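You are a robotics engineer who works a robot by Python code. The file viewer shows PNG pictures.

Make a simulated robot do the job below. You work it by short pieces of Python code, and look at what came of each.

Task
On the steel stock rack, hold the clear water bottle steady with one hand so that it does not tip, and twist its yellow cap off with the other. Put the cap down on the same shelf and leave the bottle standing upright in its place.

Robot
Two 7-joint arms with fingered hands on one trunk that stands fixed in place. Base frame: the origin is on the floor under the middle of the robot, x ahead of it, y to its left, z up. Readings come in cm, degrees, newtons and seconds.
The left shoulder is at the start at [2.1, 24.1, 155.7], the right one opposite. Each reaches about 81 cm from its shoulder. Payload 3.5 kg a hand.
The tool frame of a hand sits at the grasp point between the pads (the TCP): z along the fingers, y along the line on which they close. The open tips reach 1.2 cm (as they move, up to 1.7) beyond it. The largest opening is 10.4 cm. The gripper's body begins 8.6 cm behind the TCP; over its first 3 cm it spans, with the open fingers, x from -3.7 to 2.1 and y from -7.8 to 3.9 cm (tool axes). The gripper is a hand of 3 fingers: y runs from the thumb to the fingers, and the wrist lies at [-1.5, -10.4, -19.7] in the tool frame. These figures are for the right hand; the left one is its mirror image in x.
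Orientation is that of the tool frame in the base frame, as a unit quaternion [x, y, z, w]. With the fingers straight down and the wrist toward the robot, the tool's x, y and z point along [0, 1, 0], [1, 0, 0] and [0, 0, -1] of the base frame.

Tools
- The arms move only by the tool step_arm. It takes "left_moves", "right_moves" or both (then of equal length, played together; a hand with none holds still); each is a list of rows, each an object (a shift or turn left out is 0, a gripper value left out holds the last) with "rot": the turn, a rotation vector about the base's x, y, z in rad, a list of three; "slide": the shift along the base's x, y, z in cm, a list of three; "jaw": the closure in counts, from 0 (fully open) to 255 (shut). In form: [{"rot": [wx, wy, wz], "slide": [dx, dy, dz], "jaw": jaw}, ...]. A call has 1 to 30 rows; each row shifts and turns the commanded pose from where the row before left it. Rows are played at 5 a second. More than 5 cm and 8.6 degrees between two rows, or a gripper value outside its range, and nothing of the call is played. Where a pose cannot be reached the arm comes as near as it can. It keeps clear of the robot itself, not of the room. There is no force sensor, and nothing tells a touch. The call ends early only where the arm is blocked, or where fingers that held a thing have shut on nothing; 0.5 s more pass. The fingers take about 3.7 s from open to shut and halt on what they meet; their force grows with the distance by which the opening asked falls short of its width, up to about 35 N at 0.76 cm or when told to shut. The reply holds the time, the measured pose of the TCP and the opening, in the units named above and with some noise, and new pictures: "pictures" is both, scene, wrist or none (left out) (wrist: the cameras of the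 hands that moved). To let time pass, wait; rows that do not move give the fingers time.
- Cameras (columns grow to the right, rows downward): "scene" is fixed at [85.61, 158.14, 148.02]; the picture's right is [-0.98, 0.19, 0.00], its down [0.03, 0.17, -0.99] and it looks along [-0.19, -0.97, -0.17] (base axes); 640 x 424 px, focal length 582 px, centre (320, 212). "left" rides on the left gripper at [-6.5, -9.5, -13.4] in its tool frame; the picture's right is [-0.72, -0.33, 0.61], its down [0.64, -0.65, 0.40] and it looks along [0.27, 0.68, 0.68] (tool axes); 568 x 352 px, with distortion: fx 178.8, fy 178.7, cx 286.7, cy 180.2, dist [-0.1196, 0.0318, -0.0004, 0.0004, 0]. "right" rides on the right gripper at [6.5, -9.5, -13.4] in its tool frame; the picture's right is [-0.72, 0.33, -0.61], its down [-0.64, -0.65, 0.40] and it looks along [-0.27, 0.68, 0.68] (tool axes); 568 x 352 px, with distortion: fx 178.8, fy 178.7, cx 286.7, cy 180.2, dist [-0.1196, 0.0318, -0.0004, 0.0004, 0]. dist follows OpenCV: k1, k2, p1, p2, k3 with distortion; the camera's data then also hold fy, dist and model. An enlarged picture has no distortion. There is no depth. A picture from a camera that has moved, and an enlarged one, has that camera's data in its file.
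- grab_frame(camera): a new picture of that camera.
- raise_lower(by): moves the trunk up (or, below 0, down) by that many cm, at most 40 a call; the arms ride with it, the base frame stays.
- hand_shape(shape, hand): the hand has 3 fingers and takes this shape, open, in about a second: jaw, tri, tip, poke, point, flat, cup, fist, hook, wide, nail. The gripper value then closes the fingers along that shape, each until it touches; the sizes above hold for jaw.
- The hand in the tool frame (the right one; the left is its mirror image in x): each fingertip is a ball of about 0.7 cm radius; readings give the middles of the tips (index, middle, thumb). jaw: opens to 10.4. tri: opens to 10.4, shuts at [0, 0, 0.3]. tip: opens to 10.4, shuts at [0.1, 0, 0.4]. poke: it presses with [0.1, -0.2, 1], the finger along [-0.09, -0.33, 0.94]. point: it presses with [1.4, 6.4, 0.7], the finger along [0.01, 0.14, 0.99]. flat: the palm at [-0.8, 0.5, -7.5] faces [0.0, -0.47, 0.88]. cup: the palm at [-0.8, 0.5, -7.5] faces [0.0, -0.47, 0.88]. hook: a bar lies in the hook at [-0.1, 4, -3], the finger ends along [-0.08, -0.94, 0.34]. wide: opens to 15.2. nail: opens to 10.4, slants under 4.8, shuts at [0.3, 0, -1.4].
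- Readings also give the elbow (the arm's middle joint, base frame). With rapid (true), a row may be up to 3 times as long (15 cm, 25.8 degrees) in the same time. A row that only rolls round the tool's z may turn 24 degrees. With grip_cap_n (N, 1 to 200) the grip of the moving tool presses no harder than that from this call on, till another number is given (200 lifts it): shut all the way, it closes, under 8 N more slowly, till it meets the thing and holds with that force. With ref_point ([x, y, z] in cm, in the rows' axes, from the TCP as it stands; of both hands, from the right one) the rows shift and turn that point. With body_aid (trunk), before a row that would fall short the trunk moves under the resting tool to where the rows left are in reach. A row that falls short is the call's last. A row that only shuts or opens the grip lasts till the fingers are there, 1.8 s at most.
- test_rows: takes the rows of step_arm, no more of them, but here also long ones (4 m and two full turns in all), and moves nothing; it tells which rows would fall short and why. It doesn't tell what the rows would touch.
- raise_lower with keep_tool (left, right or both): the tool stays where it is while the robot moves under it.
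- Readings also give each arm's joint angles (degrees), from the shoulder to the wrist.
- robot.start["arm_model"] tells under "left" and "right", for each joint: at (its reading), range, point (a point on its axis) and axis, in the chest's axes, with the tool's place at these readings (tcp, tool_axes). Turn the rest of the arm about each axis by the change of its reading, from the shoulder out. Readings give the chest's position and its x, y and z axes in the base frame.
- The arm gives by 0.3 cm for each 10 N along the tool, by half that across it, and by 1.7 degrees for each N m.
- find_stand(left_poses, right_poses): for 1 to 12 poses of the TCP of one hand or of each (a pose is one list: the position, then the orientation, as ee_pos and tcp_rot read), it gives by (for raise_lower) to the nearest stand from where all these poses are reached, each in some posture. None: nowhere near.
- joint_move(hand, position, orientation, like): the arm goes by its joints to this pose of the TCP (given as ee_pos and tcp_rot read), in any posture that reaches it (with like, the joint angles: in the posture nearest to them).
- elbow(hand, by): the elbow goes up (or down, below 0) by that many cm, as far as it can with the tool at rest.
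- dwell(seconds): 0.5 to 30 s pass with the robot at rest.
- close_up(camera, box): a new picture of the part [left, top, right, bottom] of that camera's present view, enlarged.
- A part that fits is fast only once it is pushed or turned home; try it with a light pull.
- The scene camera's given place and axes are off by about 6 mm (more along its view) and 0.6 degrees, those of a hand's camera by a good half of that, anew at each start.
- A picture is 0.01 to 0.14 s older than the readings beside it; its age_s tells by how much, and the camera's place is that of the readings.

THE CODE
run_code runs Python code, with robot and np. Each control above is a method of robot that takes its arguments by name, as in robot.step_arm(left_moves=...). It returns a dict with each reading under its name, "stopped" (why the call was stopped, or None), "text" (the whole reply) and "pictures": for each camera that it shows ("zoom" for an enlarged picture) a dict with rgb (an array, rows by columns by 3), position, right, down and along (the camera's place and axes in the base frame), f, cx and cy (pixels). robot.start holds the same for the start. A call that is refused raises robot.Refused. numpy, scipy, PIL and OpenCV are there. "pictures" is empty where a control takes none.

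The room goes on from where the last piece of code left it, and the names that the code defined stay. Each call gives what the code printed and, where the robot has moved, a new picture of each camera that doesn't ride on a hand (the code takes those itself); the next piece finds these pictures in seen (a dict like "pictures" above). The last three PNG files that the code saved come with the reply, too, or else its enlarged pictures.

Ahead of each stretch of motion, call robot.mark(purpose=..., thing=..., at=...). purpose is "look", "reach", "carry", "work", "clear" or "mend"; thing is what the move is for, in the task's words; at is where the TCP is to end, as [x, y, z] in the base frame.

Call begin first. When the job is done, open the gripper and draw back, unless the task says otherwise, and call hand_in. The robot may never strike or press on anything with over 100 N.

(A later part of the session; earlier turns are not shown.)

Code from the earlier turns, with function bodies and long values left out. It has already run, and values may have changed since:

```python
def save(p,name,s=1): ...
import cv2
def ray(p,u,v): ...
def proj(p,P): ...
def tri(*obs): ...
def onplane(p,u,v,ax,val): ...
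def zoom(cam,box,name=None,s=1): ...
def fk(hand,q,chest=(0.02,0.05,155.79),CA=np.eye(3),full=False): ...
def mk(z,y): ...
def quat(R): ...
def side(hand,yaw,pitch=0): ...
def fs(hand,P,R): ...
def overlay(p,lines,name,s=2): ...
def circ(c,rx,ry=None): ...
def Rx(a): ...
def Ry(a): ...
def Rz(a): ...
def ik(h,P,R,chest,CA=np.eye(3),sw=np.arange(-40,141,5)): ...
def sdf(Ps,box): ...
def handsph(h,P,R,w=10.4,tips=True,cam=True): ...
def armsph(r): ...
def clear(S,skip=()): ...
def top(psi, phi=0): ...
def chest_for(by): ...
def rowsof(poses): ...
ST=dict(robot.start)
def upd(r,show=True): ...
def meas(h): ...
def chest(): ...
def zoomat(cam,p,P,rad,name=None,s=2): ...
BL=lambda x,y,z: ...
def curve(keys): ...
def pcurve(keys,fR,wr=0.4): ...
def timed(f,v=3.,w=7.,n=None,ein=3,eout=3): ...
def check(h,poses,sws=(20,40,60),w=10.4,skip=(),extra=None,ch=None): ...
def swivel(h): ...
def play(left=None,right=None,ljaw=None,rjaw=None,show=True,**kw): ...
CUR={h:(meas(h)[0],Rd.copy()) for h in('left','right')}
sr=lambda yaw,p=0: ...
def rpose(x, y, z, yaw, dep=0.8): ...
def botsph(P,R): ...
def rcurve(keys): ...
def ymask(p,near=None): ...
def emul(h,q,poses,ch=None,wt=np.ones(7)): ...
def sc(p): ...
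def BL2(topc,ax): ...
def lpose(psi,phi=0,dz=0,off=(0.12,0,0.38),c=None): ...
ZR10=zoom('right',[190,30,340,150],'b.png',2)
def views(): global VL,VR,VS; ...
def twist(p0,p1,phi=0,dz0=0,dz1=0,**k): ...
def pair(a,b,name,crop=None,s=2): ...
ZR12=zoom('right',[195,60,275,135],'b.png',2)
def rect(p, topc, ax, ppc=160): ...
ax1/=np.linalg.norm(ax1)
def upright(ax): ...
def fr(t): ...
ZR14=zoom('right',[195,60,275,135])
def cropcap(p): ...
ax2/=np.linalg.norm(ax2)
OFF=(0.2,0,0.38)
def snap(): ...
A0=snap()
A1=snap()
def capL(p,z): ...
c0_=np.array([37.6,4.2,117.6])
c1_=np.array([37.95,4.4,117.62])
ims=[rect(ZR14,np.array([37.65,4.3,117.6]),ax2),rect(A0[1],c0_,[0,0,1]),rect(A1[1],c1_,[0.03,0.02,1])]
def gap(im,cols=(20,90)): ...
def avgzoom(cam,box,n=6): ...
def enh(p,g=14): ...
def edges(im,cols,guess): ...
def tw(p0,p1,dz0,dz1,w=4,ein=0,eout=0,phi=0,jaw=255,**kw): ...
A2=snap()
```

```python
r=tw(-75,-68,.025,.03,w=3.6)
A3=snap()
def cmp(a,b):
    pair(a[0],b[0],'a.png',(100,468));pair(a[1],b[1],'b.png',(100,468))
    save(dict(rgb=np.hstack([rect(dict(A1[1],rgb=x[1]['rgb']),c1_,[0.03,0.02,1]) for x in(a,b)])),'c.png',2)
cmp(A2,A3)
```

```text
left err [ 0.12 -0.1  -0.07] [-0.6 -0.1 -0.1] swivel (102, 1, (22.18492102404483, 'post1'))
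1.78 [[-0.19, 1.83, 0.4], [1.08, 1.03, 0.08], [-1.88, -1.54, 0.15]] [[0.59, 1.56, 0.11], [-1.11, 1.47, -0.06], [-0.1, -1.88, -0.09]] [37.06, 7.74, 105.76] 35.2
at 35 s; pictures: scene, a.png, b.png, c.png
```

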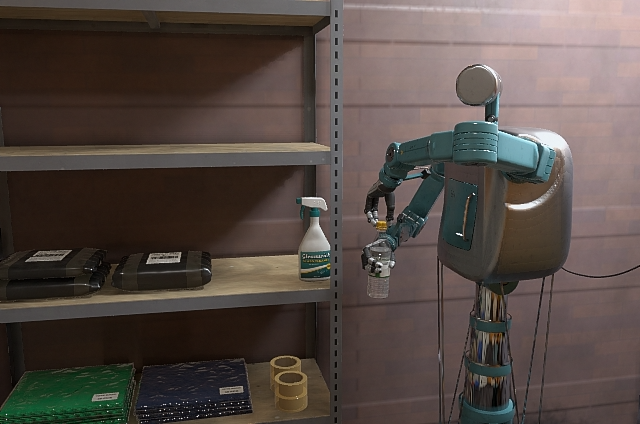

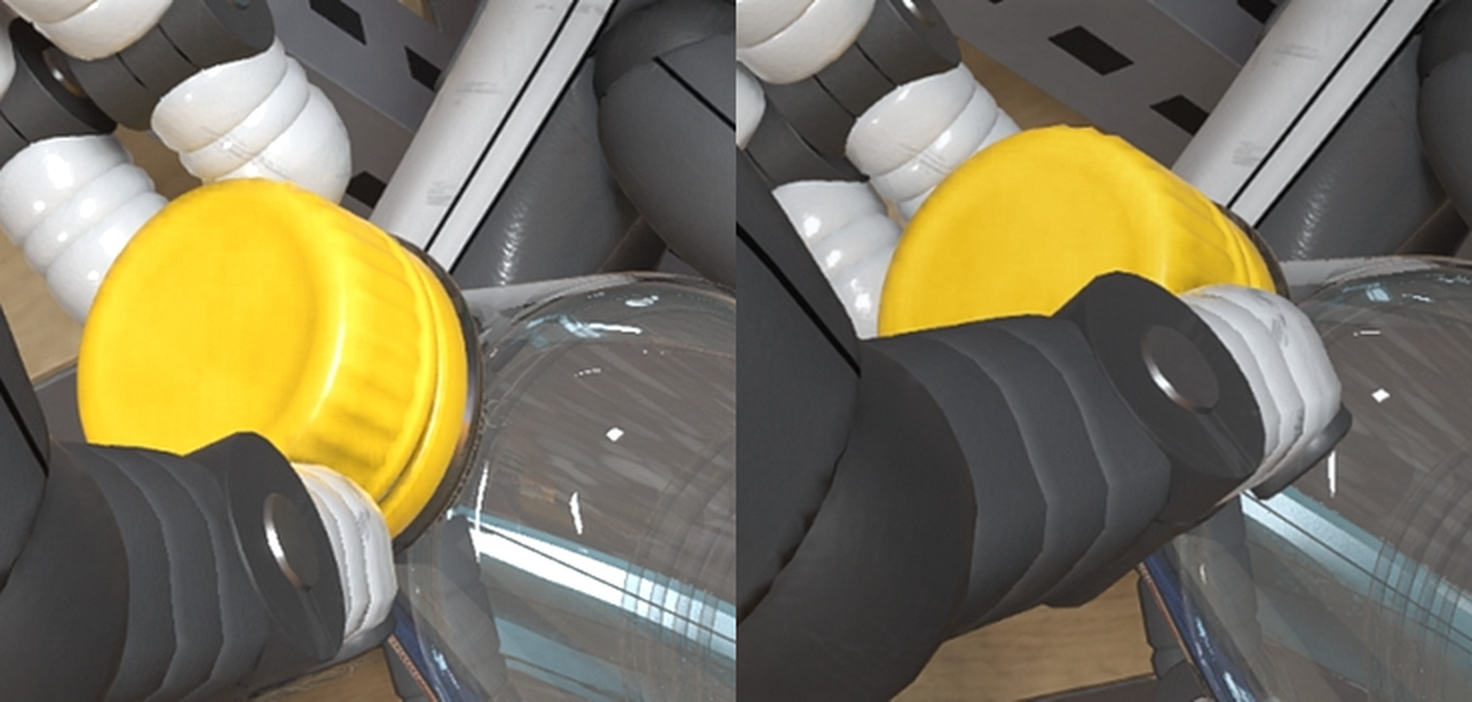

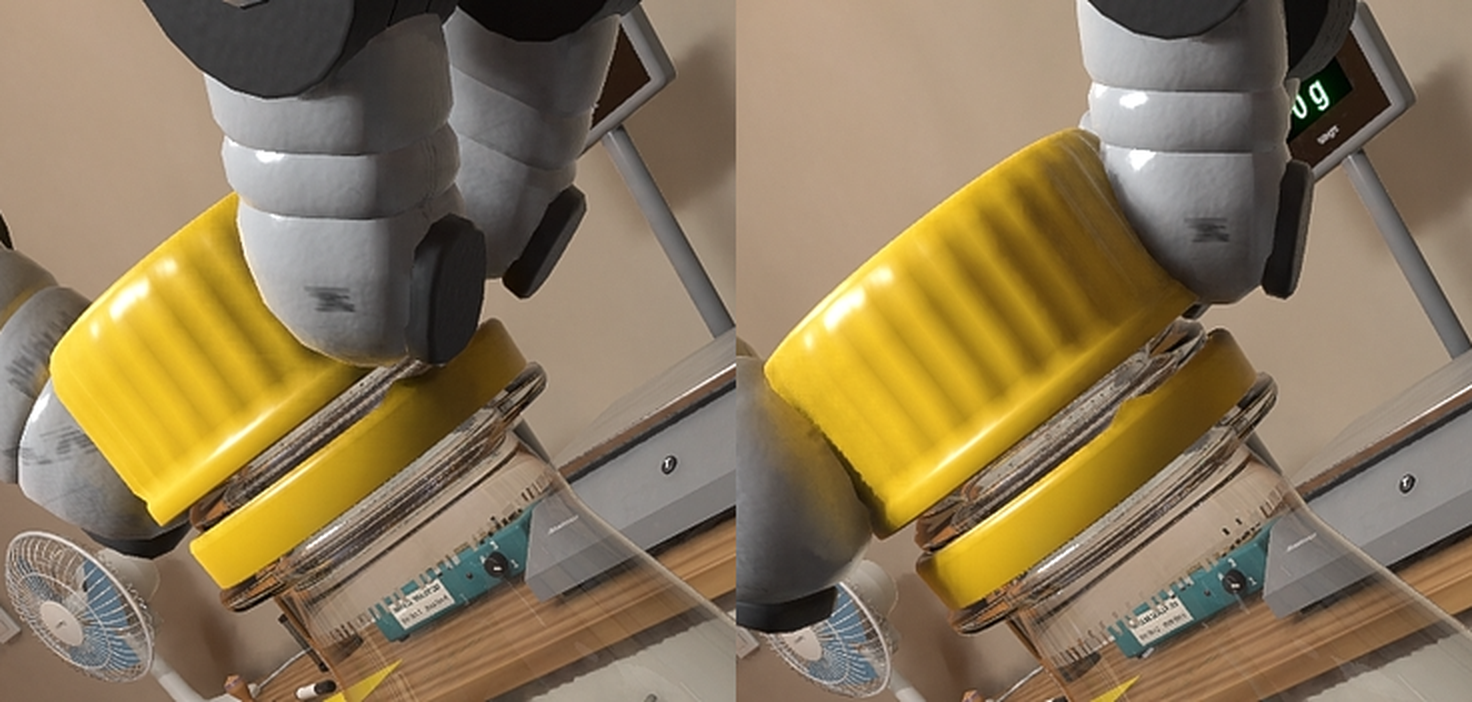

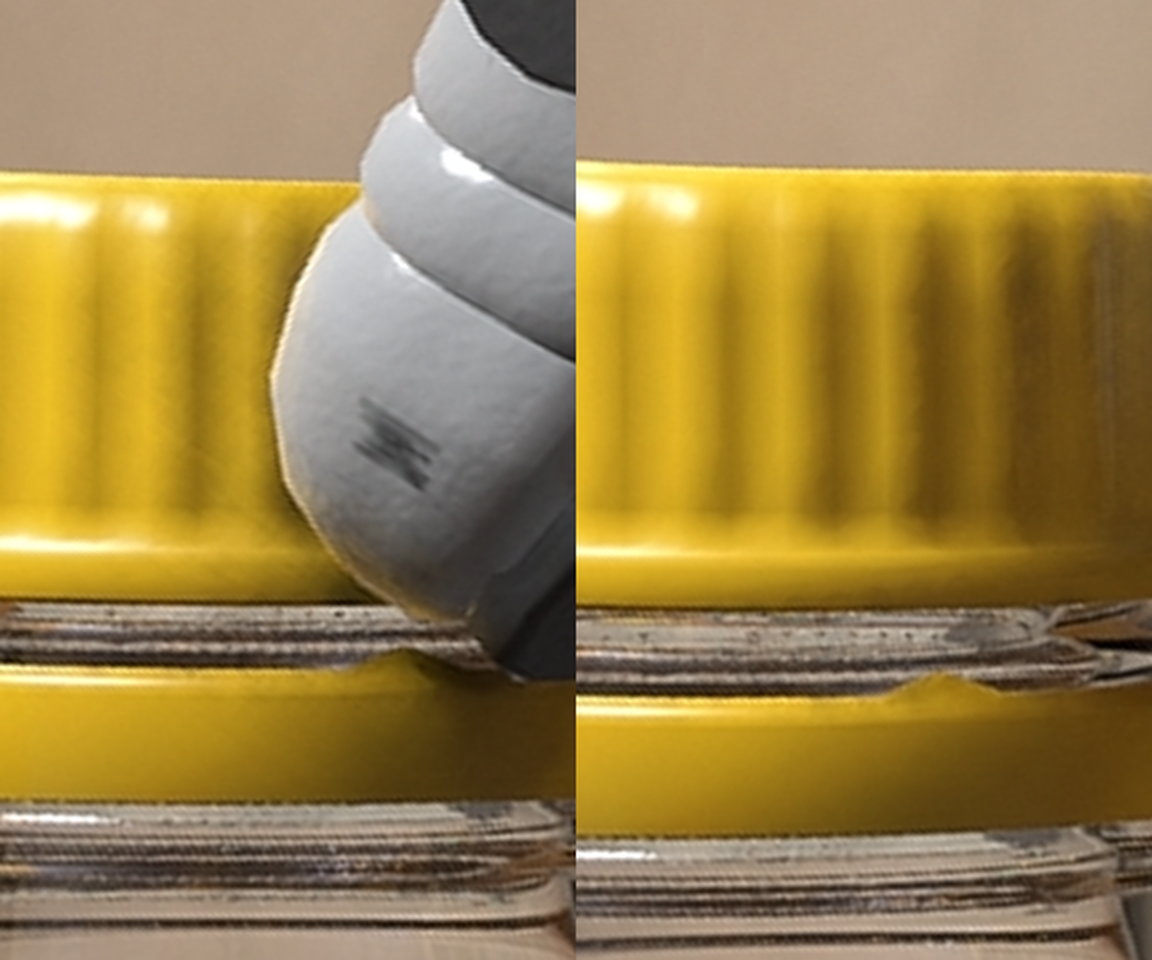

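```python
r=tw(-68,-25,.03,.07,w=7.5,grip_cap_n=14)
A4=snap();cmp(A3,A4)
```

```text
left err [-0.08  0.05 -0.08] [-0.3 -0.4  0.1] swivel (104, 1, (20.768729477257303, 'post1'))
2.38 [[-0.45, 1.79, 0.43], [1.06, 1.78, 0.29], [0.11, -2.21, 0.29]] [[0.7, 1.56, 0.1], [-1.07, 1.49, 0.11], [0.14, -1.95, 0.03]] [37.12, 7.75, 105.63] 37.0
at 37 s; pictures: scene, a.png, b.png, c.png
```

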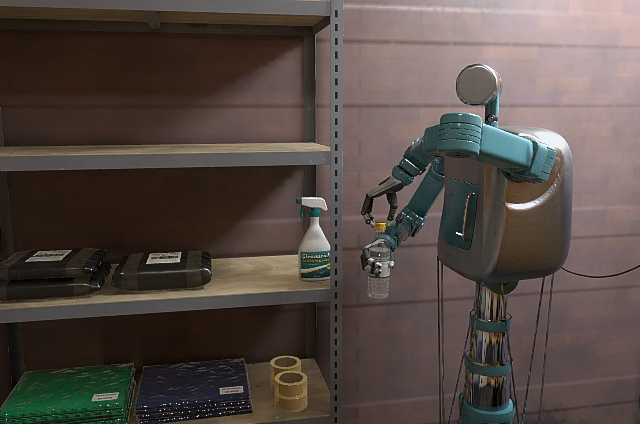

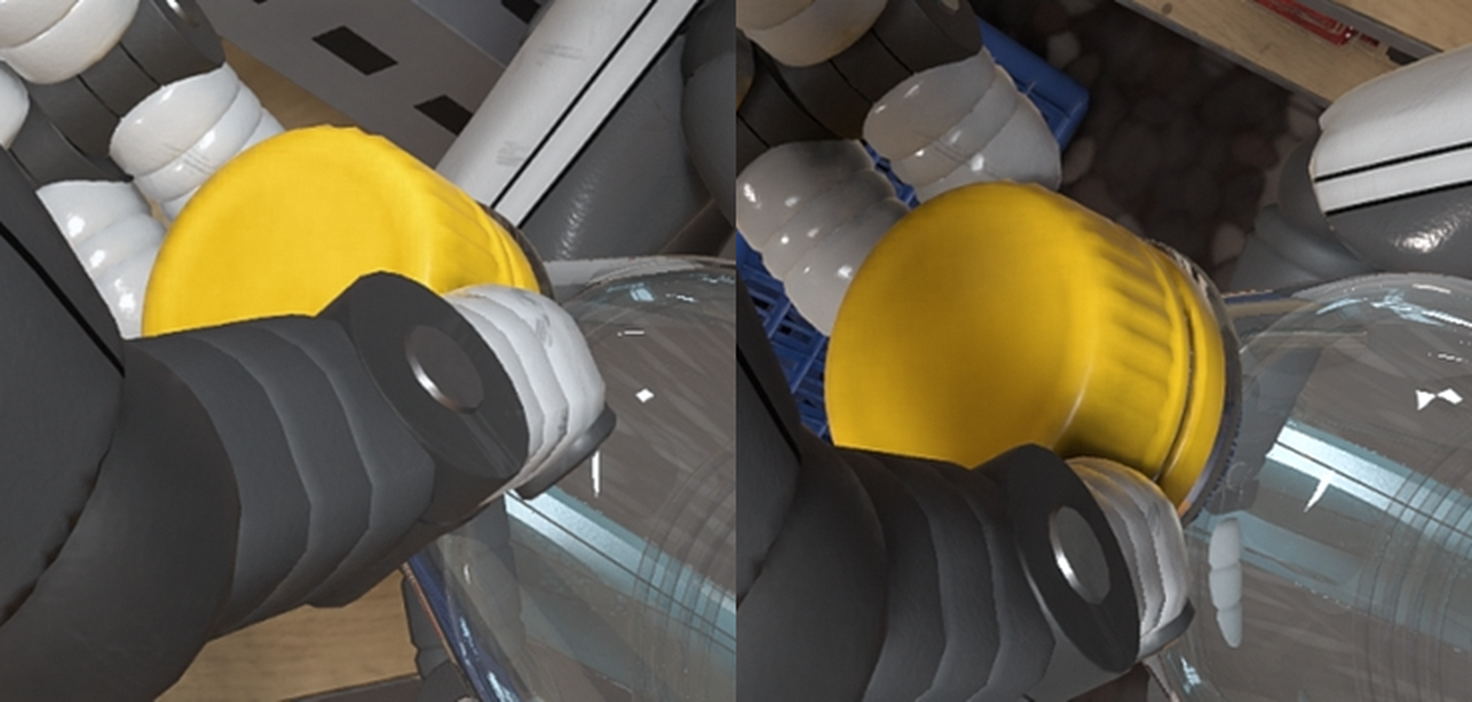

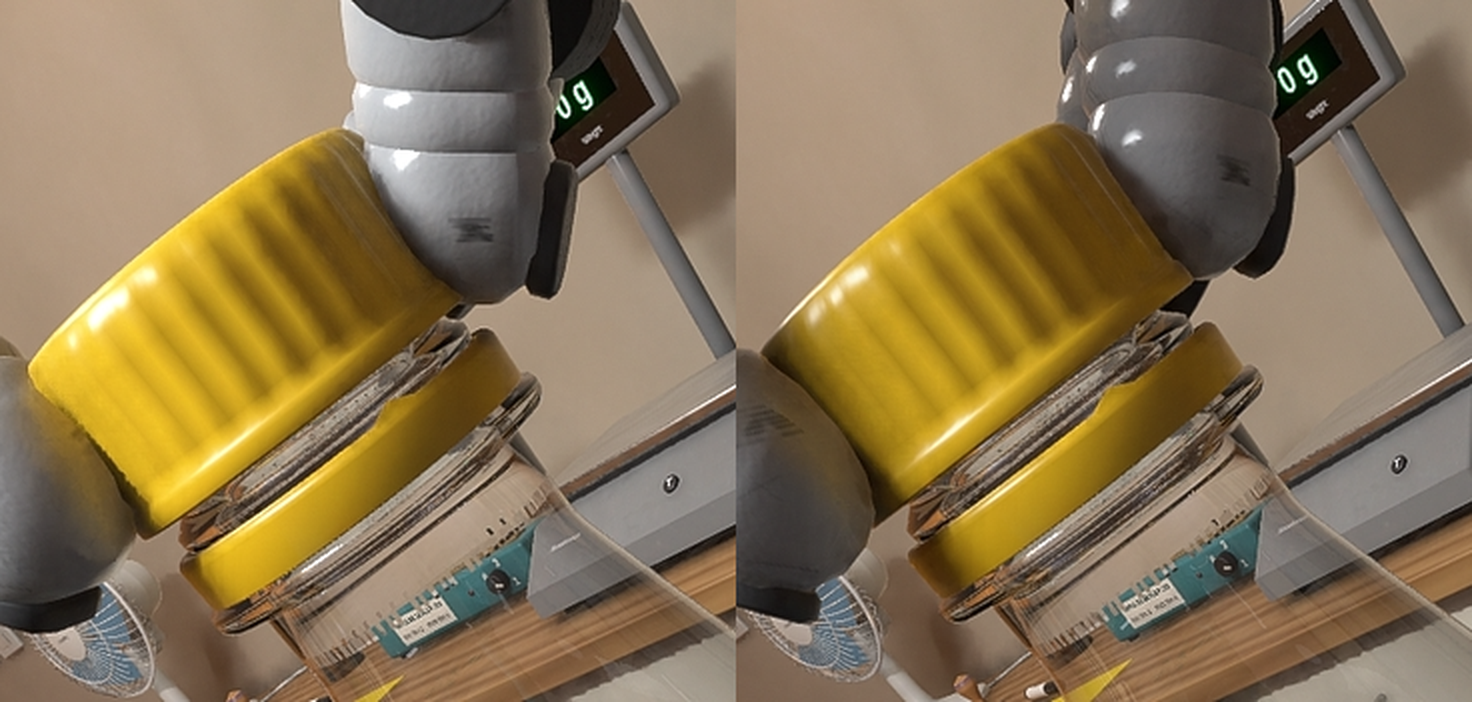

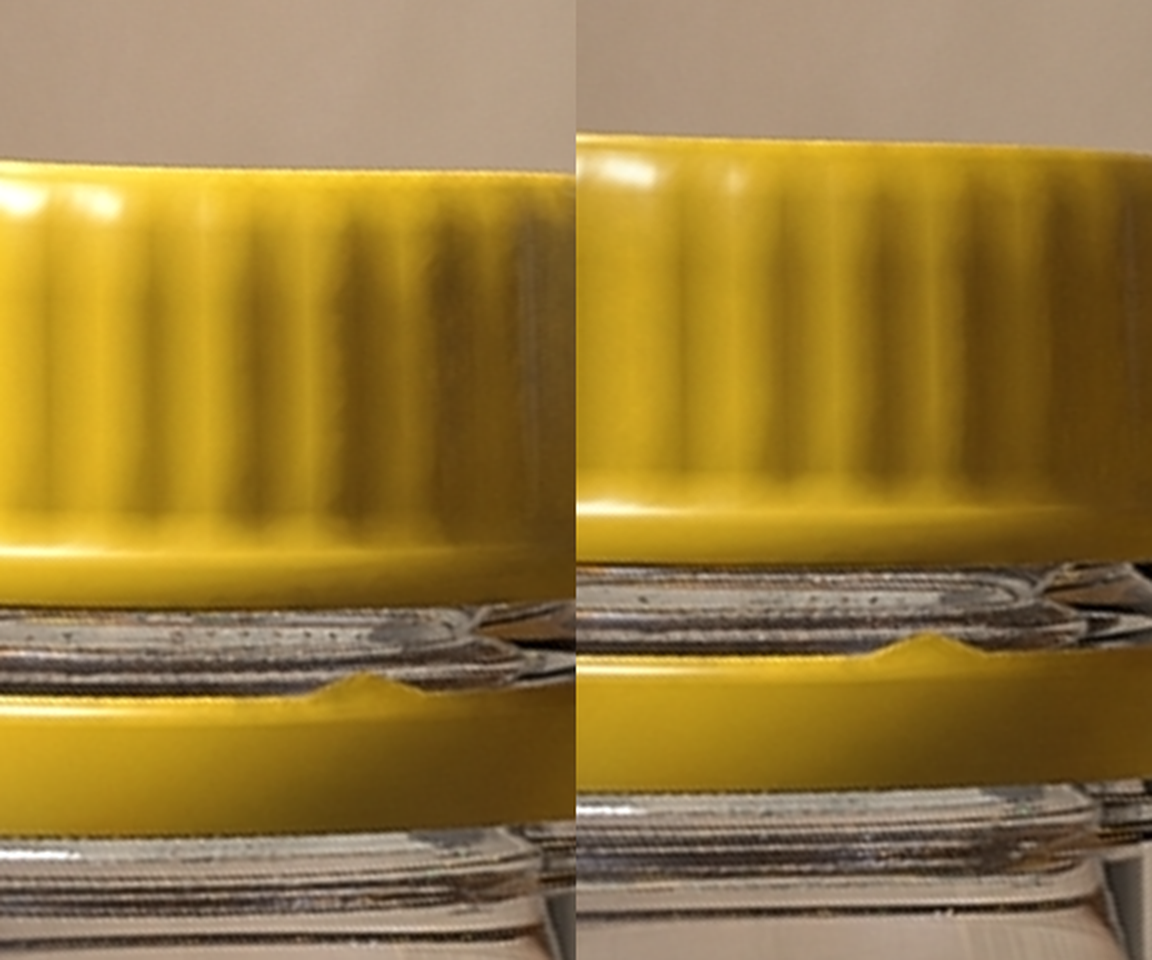

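```python
p=timed(twist(-25,65,0,.07,.15,off=OFF),w=8,ein=1,eout=2)
t=robot.test_rows(left_moves=rowsof(p))['text'];print(t);assert 'every row' in t
r=tw(-25,65,.07,.15,w=8,ein=1,eout=2);print(r['text'])
A5=snap();cmp(A4,A5)
```

```text
every row is in reach
left fingertips at the last pose, as now bent (base frame): [[38.8, 5.4, 117.0], [37.3, 6.0, 117.1], [36.6, 2.1, 117.1]]
left err [-0.07 -0.1  -0.1 ] [0.4 0.  0. ] swivel (119, 1, (8.375871476793009, 'post1'))
2.39 [[-0.45, 1.72, 0.41], [1.06, 1.78, 0.29], [0.11, -2.21, 0.29]] [[0.7, 1.56, 0.1], [-1.07, 1.49, 0.11], [0.14, -1.95, 0.03]] [37.12, 7.71, 105.62] 40.0
time_s: 40.0
left_ee_pos: [37.66, 3.87, 117.35]
left_tcp_rot: [0.216, 0.976, 0.003, -0.001]
left_width: 2.39
left_shape: jaw
left_fingertips: [[-0.45, 1.72, 0.41], [1.06, 1.78, 0.29], [0.11, -2.21, 0.29]]
left_joint angles: [116.7, -0.3, -109.9, 103.2, 98.8, -101.8, 160.9]
left_elbow: [31.19, 21.04, 147.16]
right_ee_pos: [37.12, 7.71, 105.62]
right_tcp_rot: [0.546, 0.585, 0.389, -0.457]
right_width: 3.18
right_shape: jaw
right_fingertips: [[0.7, 1.56, 0.1], [-1.07, 1.49, 0.11], [0.14, -1.95, 0.03]]
right_joint angles: [20.5, 27.8, -57.1, 110.6, 25.7, -20.7, 86.9]
right_elbow: [13.67, -36.04, 109.81]
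left joints allow a turn about the tool's z of: [130.0, -50.0]
trunk travel left (down, up): [-45.1, 30.3]
chest position: [1.34, -0.0, 135.61]
chest axes: [[0.9993, 0.0, -0.0387], [0.0, 1.0, 0.0001], [0.0387, -0.0001, 0.9993]]
at 40 s; pictures: scene, a.png, b.png, c.png
```

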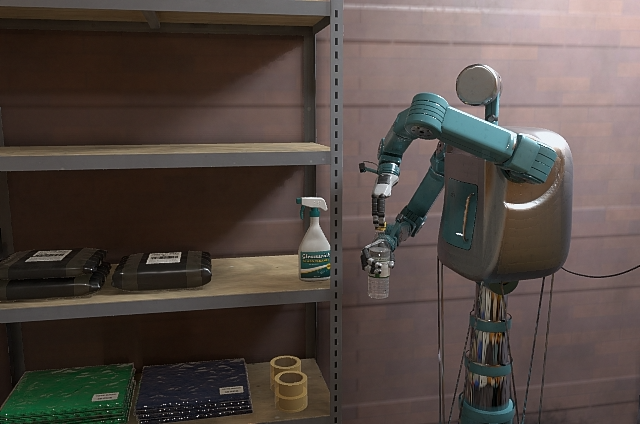

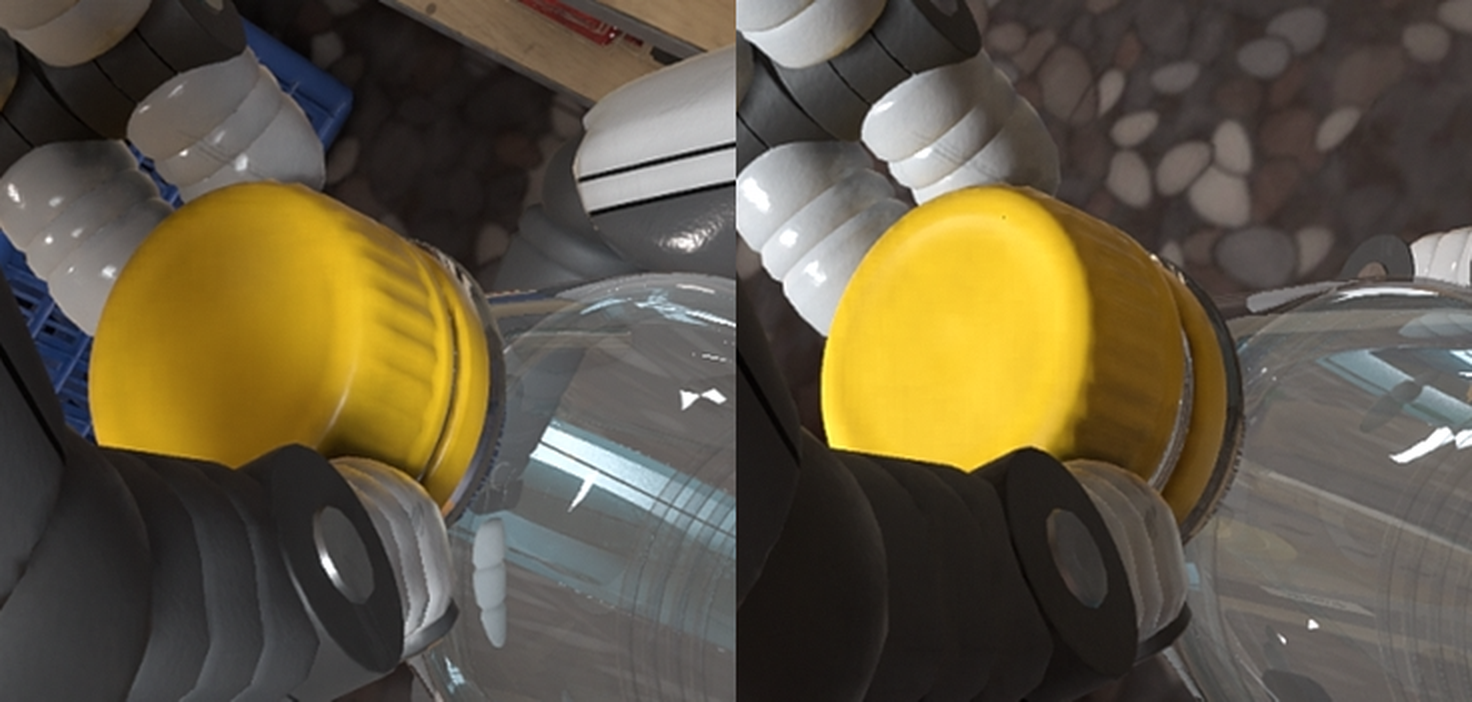

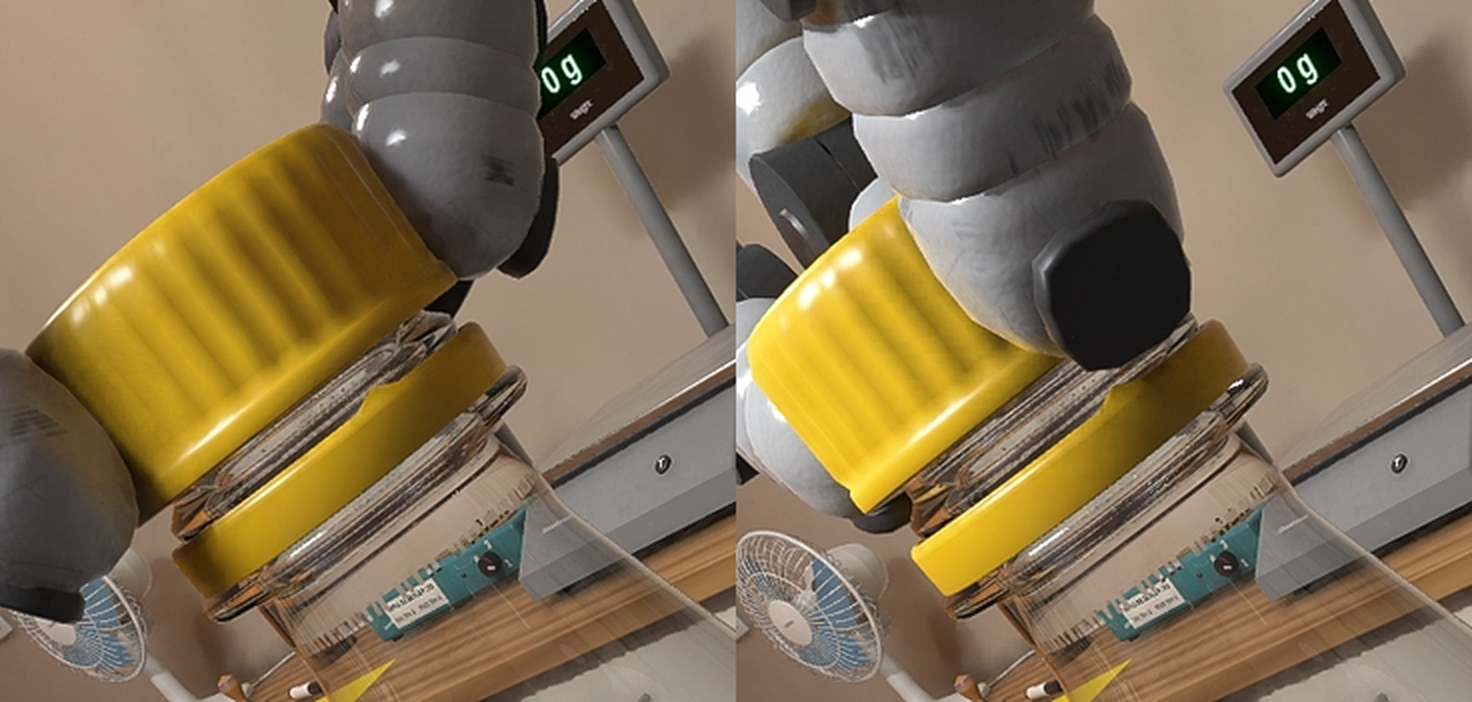

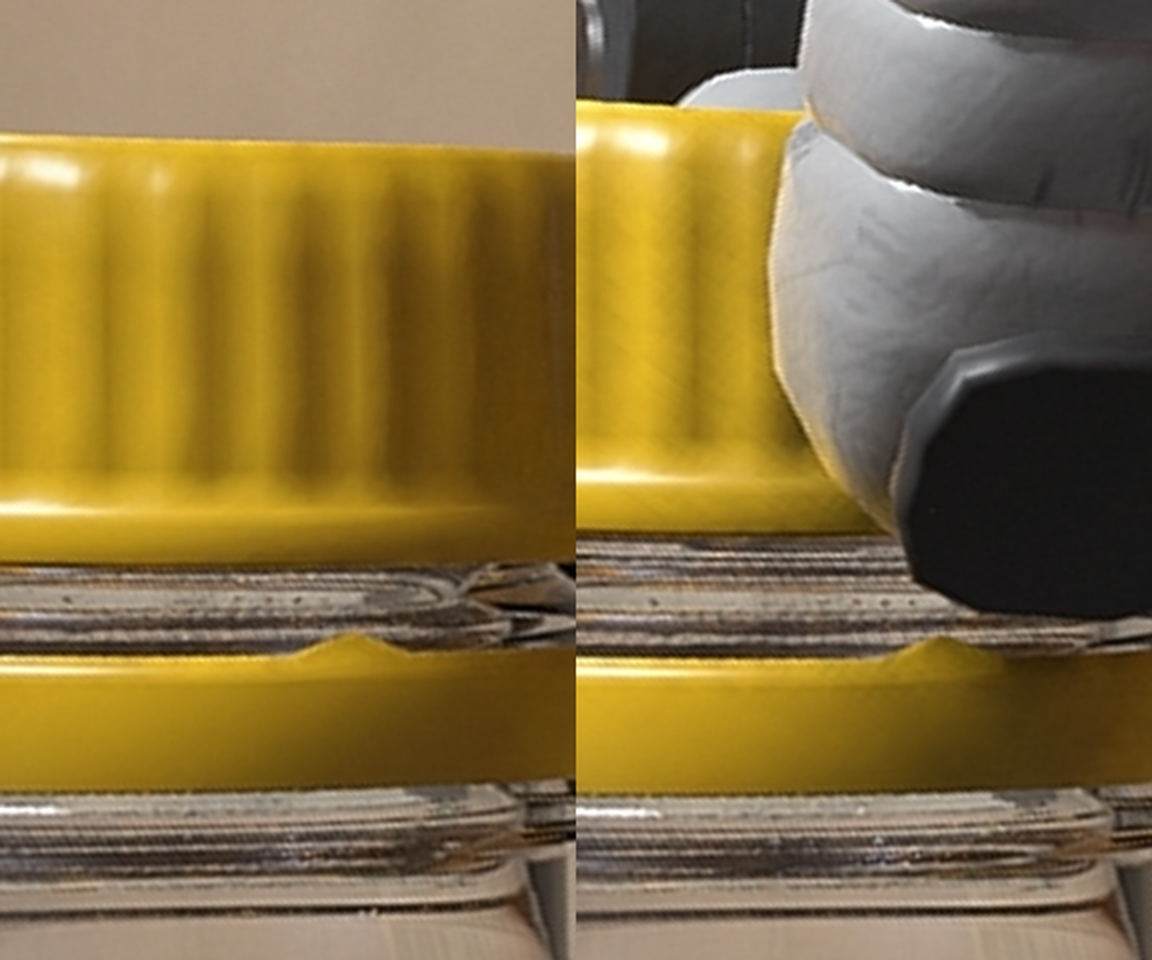

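```python
_hs=handsph
def handsph(h,P,R,w=10.4,tips=True,cam=True):
    S=_hs(h,P,R,w,tips,False);sg=-1 if h=='left' else 1
    c=np.array([6.5*sg,-9.5,-13.4]);a=np.array([-.27*sg,.68,.68])
    return np.r_[S,[np.r_[R@(c-a*k)+P,1.6] for k in(.6,2.2)]]
def chest_for(by):
    sx=max(3.4,3.4+0.76*(-47-by));a=np.arcsin((sx-2)/36);CA=Ry(a)
    return np.array([sx,0,155.7+by])-CA@[2,0,0],CA
for by in (-20,-30,-42,-55):
  c0,CA=chest_for(by)
  for phi in (-60,-45,-35,-25):
    s=''
    for sw in (50,90):
      best=None
      for (x,y) in [(x,-14.5) for x in (60,61,62,63,64,65,66,68,70)]:
        for psi in range(-50,41,10):
            R=top(psi,phi);P=np.array([x,y,95.2])
            rs=[r for r in ik('left',P,R,c0,CA,sw=[sw]) if r['mg']>1 and r['q'][3]>28 and r['fl']==1]
            if not rs: continue
            ch=clear(handsph('left',P,R,5),skip=('shelf',));r=rs[0]
            c=min(ch,clear(armsph(r)))
            if best is None or c[0]>best[0]: best=(round(c[0],1),c[1],x,psi,r['q'].round(0).tolist())
      s+=f' sw{sw} {best}'
    print(by,phi,s)
for phi in(-25,-30,-35,-45):
  for p0 in (-170,-150,-130):
    a=[CUR['left']]+[lpose(65+(p0-65)*t,phi*np.clip((t-.2)/.6,0,1),2) for t in np.linspace(0,1,9)[1:]]+[lpose(p,phi) for p in range(p0,41,10)]
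    print(phi,p0,robot.test_rows(left_moves=rowsof(a))['text'].split('\n')[0][:170],'| row of psi 0:',9-p0//10)
```

```text
-20 -60  sw50 (-1.4, 'post1', 60, 20, [45.0, -15.0, -53.0, 29.0, -44.0, -11.0, 147.0]) sw90 None
-20 -45  sw50 (-1.4, 'post1', 60, 30, [48.0, -21.0, -54.0, 30.0, -24.0, -35.0, 123.0]) sw90 (-1.4, 'post1', 60, 30, [58.0, -18.0, -90.0, 30.0, 1.0, -37.0, 141.0])
-20 -35  sw50 None sw90 None
-20 -25  sw50 None sw90 None
-30 -60  sw50 (2.8, 'post1', 65, 10, [59.0, -13.0, -53.0, 28.0, 54.0, -13.0, 52.0]) sw90 (2.8, 'post1', 65, 10, [68.0, -10.0, -90.0, 28.0, 57.0, -5.0, 89.0])
-30 -45  sw50 (1.8, 'post1', 61, -10, [63.0, -10.0, -53.0, 32.0, 68.0, -34.0, 25.0]) sw90 (1.8, 'post1', 61, -10, [73.0, -7.0, -90.0, 32.0, 105.0, -22.0, 27.0])
-30 -35  sw50 (1.2, 'post1', 63, 0, [66.0, -16.0, -53.0, 28.0, 40.0, -37.0, 50.0]) sw90 (1.2, 'post1', 63, 0, [75.0, -13.0, -90.0, 28.0, 70.0, -29.0, 61.0])
-30 -25  sw50 (-0.7, 'post1', 61, 0, [65.0, -16.0, -55.0, 37.0, 27.0, -49.0, 58.0]) sw90 (-0.7, 'post1', 61, 0, [77.0, -13.0, -90.0, 37.0, 55.0, -41.0, 71.0])
-42 -60  sw50 (5.3, 'post1', 68, 10, [70.0, -10.0, -53.0, 36.0, 48.0, -27.0, 67.0]) sw90 (5.3, 'post1', 68, 10, [81.0, -6.0, -90.0, 36.0, 69.0, -16.0, 85.0])
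-42 -45  sw50 (4.3, 'post1', 66, 0, [77.0, -13.0, -53.0, 30.0, 57.0, -40.0, 48.0]) sw90 (4.3, 'post1', 66, 0, [86.0, -10.0, -90.0, 30.0, 91.0, -30.0, 53.0])
-42 -35  sw50 (3.2, 'post1', 65, 0, [79.0, -15.0, -54.0, 31.0, 47.0, -48.0, 51.0]) sw90 (3.2, 'post1', 65, 0, [89.0, -12.0, -90.0, 31.0, 81.0, -39.0, 58.0])
-42 -25  sw50 (0.6, 'post1', 63, 0, [79.0, -17.0, -55.0, 35.0, 38.0, -59.0, 55.0]) sw90 (0.7, 'post1', 63, 0, [91.0, -13.0, -90.0, 35.0, 71.0, -49.0, 64.0])
-55 -60  sw50 (9.1, 'spray', 70, -10, [94.0, -6.0, -53.0, 38.0, 85.0, -45.0, 38.0]) sw90 (9.1, 'spray', 70, -10, [105.0, -2.0, -90.0, 38.0, 127.0, -32.0, 32.0])
-55 -45  sw50 (7.3, 'spray', 68, -10, [97.0, -6.0, -54.0, 45.0, 68.0, -56.0, 48.0]) sw90 (7.3, 'spray', 68, -10, [110.0, -2.0, -90.0, 45.0, 104.0, -41.0, 49.0])
-55 -35  sw50 (6.3, 'spray', 68, -10, [101.0, -11.0, -54.0, 37.0, 63.0, -61.0, 44.0]) sw90 (6.3, 'spray', 68, -10, [113.0, -8.0, -90.0, 37.0, 100.0, -49.0, 46.0])
-55 -25  sw50 (4.8, 'post1', 66, -20, [106.0, -15.0, -53.0, 30.0, 66.0, -67.0, 29.0]) sw90 (4.8, 'post1', 66, -20, [115.0, -12.0, -90.0, 30.0, 104.0, -56.0, 30.0])
-25 -170 every row is in reach | row of psi 0: 26
-25 -150 every row is in reach | row of psi 0: 24
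-25 -130 every row is in reach | row of psi 0: 22
-30 -170 every row is in reach | row of psi 0: 26
-30 -150 every row is in reach | row of psi 0: 24
-30 -130 every row is in reach | row of psi 0: 22
-35 -170 every row is in reach | row of psi 0: 26
-35 -150 every row is in reach | row of psi 0: 24
-35 -130 every row is in reach | row of psi 0: 22
-45 -170 left hand would fall short: row 7, 8, 9, 10, 11, 12, 13, 28, 29, 30 (row 7: joint 5, 6 at its end (1 is at the shoulder); short by 0.2 cm and 7.0 degrees; the last pose i | row of psi 0: 26
-45 -150 left hand would fall short: row 8, 9, 10, 11, 25, 26, 27, 28 (row 8: joint 5, 6 at its end (1 is at the shoulder); short by 0.1 cm and 18.0 degrees; the last pose is in r | row of psi 0: 24
-45 -130 left hand would fall short: row 23, 24, 25, 26 (row 23: joint 4 at its end (1 is at the shoulder); short by 0.2 cm and 4.0 degrees; the last pose is in reach with the tru | row of psi 0: 22
at 40 s; pictures: scene
```

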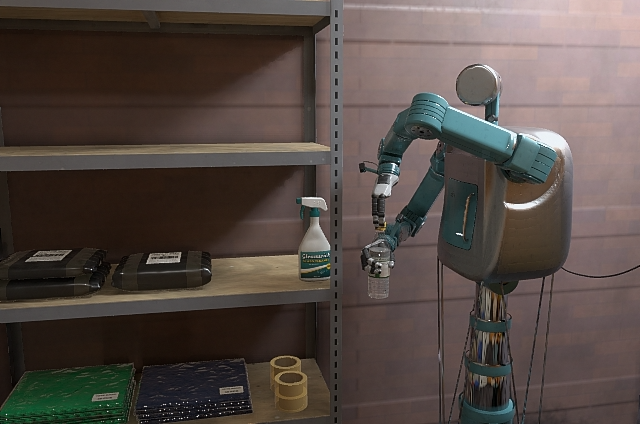

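```python
PHI=-25
sm=lambda t:(lambda u:u*u*(3-2*u))(np.clip(t,0,1))
fb=lambda t:lpose(65-218*t,PHI*sm((t-.1)/.8),.15+.07*t,off=OFF)
pb=timed(fb,w=8.4,ein=1,eout=2);print(len(pb))
a=pb[::4]+[pb[-1]]+[lpose(p,PHI,.3,off=OFF) for p in range(-140,81,20)]
print(len(pb[::4]),robot.test_rows(left_moves=rowsof(a))['text'])
check('left',a[::2]+[pb[-1]],sws=(80,100,120),w=5)
```

```text
29
8 left hand would fall short: row 19, 20 (row 19: joint 6, 7 at its end (1 is at the shoulder); short by 0.2 cm and 8.0 degrees; another posture of the arm reaches the last pose; with body_aid the robot looks for a place from which the rows are in reach)
left fingertips at the last pose, as now bent (base frame): [[38.4, 5.6, 117.5], [36.9, 5.9, 116.9], [37.1, 2.0, 117.3]]
0 [ 37.7   4.  117.4] hand 4.0 post1 W [ 32.  -5. 137.] | sw80 mg -18 8.4 post1 | sw100 mg -2 8.4 post1 | sw120 mg 12 8.4 post1 [ 103.    3.  -97.  103.   88. -117.  161.]
1 [ 37.6   3.9 117.5] hand 12.3 post1 W [ 27.   6. 137.] | sw80 mg 9 19.0 post1 | sw100 mg 14 18.9 post1 | sw120 mg 14 18.8 post1 [105.  23. -99. 130.  61. -90. 113.]
2 [ 37.5   4.  117.5] hand 10.1 post1 W [ 39.  17. 136.] | sw80 mg 30 23.5 post1 | sw100 mg 30 23.4 post1 | sw120 mg 21 23.0 post1 [ 104.   41. -103.  114.  106.  -43.   10.]
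3 [ 37.5   4.1 117.6] hand 8.6 post1 W [ 52.   6. 135.] | sw80 mg 13 11.9 post1 | sw100 mg 21 11.7 post1 | sw120 mg 8 11.4 post1 [  97.   12. -100.   67.  140.  -94.  -66.]
4 [ 37.5   4.1 117.6] hand 6.4 post1 W [ 51.   0. 135.] | sw80 mg -3 5.7 post1 | sw100 mg 5 5.5 post1 | sw120 mg 12 5.3 post1 [  96.    1.  -99.   58.  134. -110.  -83.]
5 [ 37.5   4.1 117.6] hand 8.6 post1 W [ 51.   8. 135.] | sw80 mg 18 13.9 post1 | sw100 mg 23 13.6 post1 | sw120 mg 6 13.4 post1 [  97.   16. -100.   72.  141.  -88.  -60.]
6 [ 37.5   4.  117.6] hand 9.4 post1 W [ 45.  16. 135.] | sw80 mg 46 21.7 post1 | sw100 mg 30 21.4 post1 | sw120 mg 7 21.1 post1 [ 100.   35. -102.   97.  134.  -56.  -25.]
7 [ 37.5   4.  117.6] hand 11.0 post1 W [ 36.  18. 135.] | sw80 mg 21 26.0 post1 | sw100 mg 21 25.9 post1 | sw120 mg 18 25.9 post1 [ 103.   46. -104.  123.   87.  -37.   47.]
8 [ 37.6   4.  117.6] hand 13.3 post1 W [ 27.  14. 135.] | sw80 mg 5 25.1 post1 | sw100 mg 5 24.9 post1 | sw120 mg 5 24.6 post1 [ 103.   40. -102.  139.   48.  -68.  118.]
9 [ 37.6   4.  117.6] hand 14.7 post1 W [ 23.   5. 135.] | sw80 mg -7 21.1 post1 | sw100 mg 8 20.9 post1 | sw120 mg 1 20.8 post1 [ 100.   18.  -98.  135.   56. -107.  161.]
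10 [ 37.6   4.  117.6] hand 8.1 post1 W [ 26.  -5. 135.] | sw80 mg -25 14.0 post1 | sw100 mg -8 14.0 post1 | sw120 mg 9 14.0 post1 [  99.    2.  -96.  114.   79. -123. -164.]
11 [ 37.5   4.1 117.6] hand 6.4 post1 W [ 51.   0. 135.] | sw80 mg -3 5.7 post1 | sw100 mg 5 5.5 post1 | sw120 mg 12 5.3 post1 [  96.    1.  -99.   58.  134. -110.  -83.]
at 40 s; pictures: scene
```

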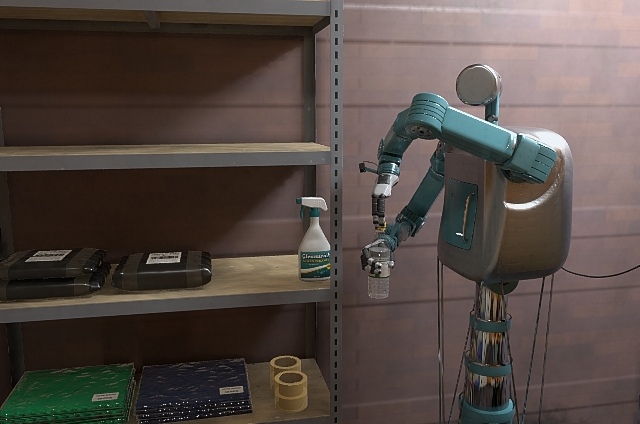

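```python
fb=lambda t:lpose(65-224*t,PHI*sm((t-.1)/.8),.15+.07*t,off=OFF)
pb=timed(fb,n=29,ein=1,eout=2);print(max(np.degrees(np.linalg.norm(r['rot'])) for r in rowsof(pb)))
t=robot.test_rows(left_moves=rowsof(pb))['text'];assert 'every row' in t,t
robot.mark(purpose='work',thing='yellow cap',at=pb[-1][0].round(1).tolist())
r=play(left=[pb[0]]+pb,ljaw=135)
views()
```

```text
8.220913036096078
time_s: 47.4
left_ee_pos: [37.5, 3.99, 117.4]
left_tcp_rot: [0.805, -0.552, -0.18, -0.119]
left_width: 4.92
left_shape: jaw
left_fingertips: [[-0.56, 3.11, 0.44], [1.06, 3.06, 0.33], [0.01, -3.36, 0.4]]
left_joint angles: [94.6, -0.8, -97.1, 57.2, 131.0, -112.8, -86.8]
left_elbow: [33.71, 20.82, 136.77]
right_ee_pos: [37.12, 7.75, 105.6]
right_tcp_rot: [0.547, 0.584, 0.393, -0.452]
right_width: 3.24
right_shape: jaw
right_fingertips: [[0.61, 1.62, 0.13], [-1.02, 1.53, 0.07], [0.14, -1.95, 0.03]]
right_joint angles: [19.4, 27.3, -56.5, 110.5, 24.5, -20.4, 86.7]
right_elbow: [13.24, -35.96, 109.5]
left joints allow a turn about the tool's z of: [10.0, -240.0]
trunk travel left (down, up): [-45.1, 30.3]
chest position: [1.51, -0.05, 135.86]
chest axes: [[0.9993, 0.0, -0.0384], [0.0, 1.0, 0.0], [0.0384, 0.0, 0.9993]]
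left err [-0.04 -0.08 -0.17] [-0.2  0.4  0.2] swivel (98, 1, (4.1368041095394705, 'post1'))
at 47 s; pictures: scene, a.png, b.png, c.png
```

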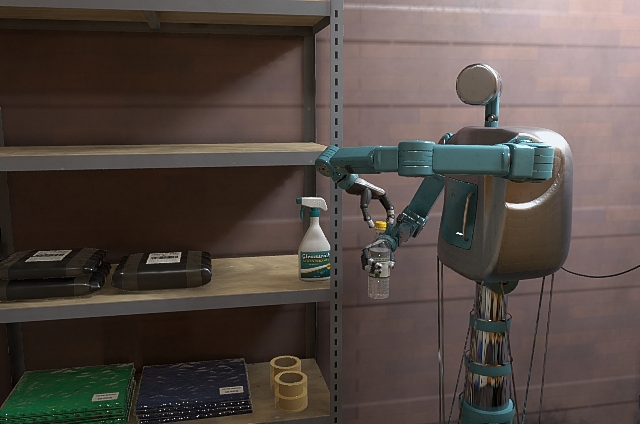

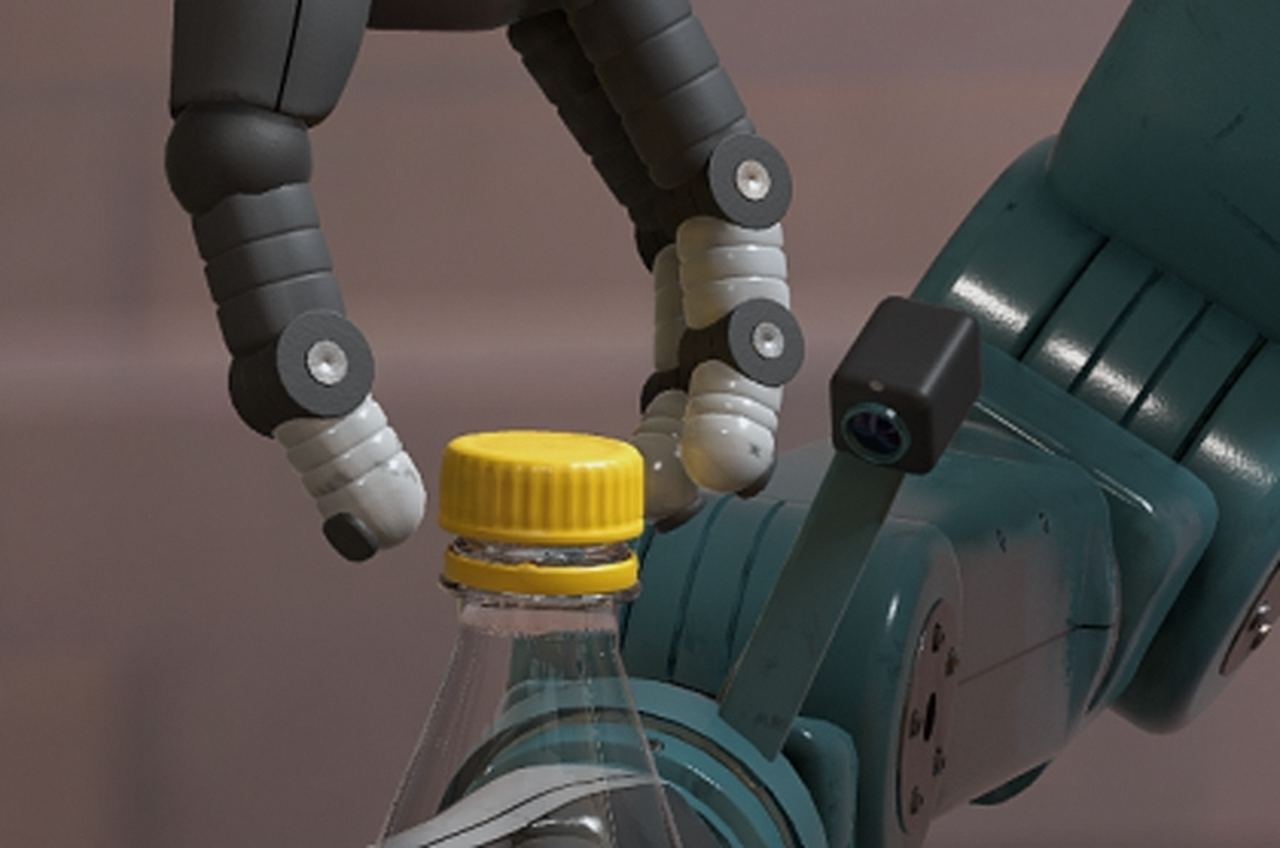

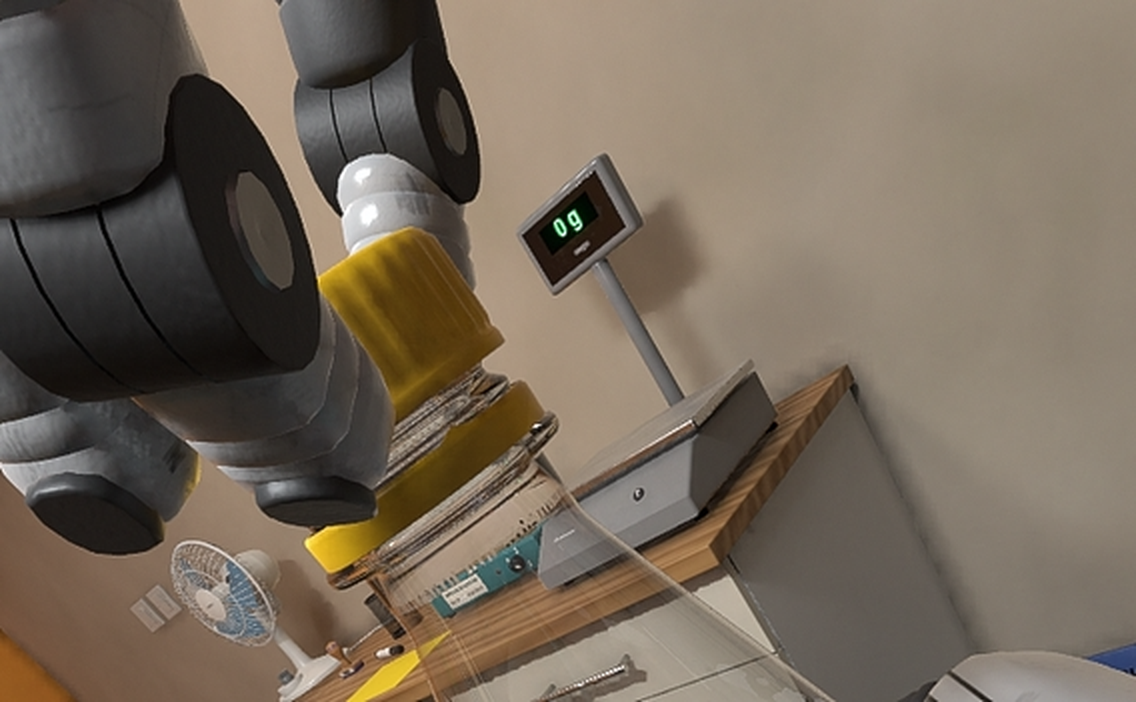

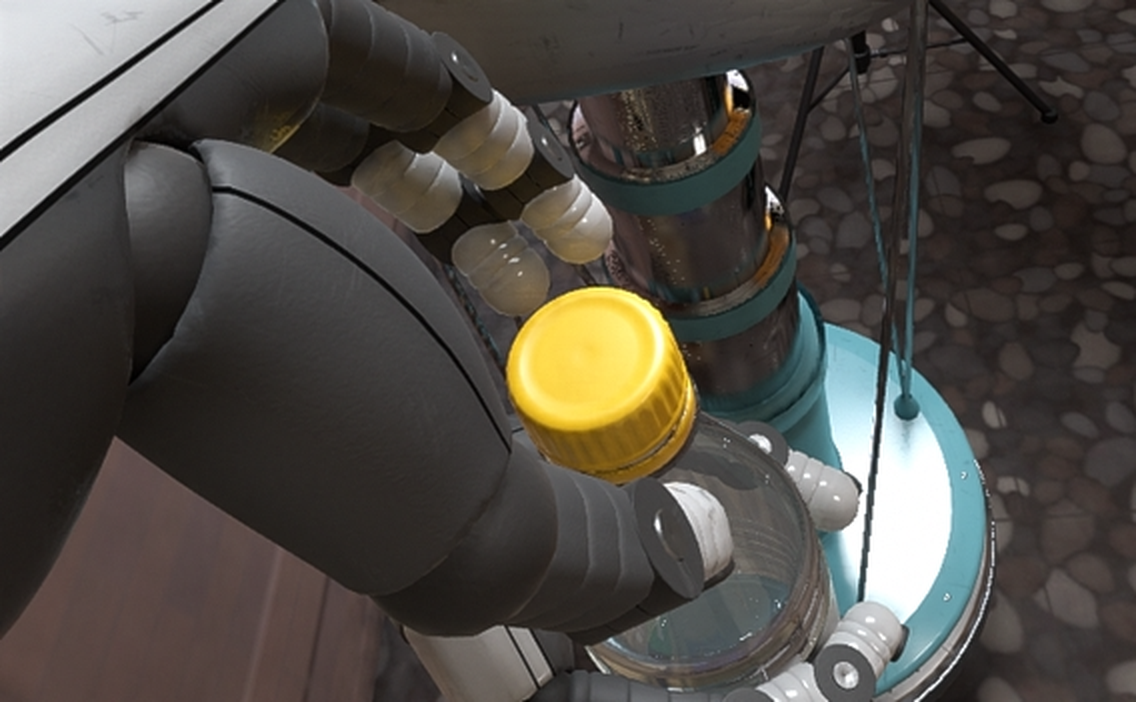

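```python
r=play(left=[CUR['left']]*2,ljaw=255,grip_cap_n=12,show=False);print(ST['left_width'],ST['left_fingertips'])
views();B0=snap()
print(robot.test_rows(left_moves=rowsof(timed(twist(-159,40,PHI,.22,.44,off=OFF),w=8,ein=1,eout=2)))['text'])
```

```text
left err [-0.07 -0.08 -0.17] [-0.2  0.3  0.4] swivel (98, 1, (4.171637446689196, 'post1'))
2.66 [[-0.58, 1.9, 0.42], [1.14, 1.93, 0.41], [-0.04, -2.02, 0.15]]
every row is in reach
left fingertips at the last pose, as now bent (base frame): [[39.3, 4.8, 117.7], [38.3, 5.9, 116.9], [35.9, 2.7, 117.6]]
at 49 s; pictures: scene, a.png, b.png, c.png
```

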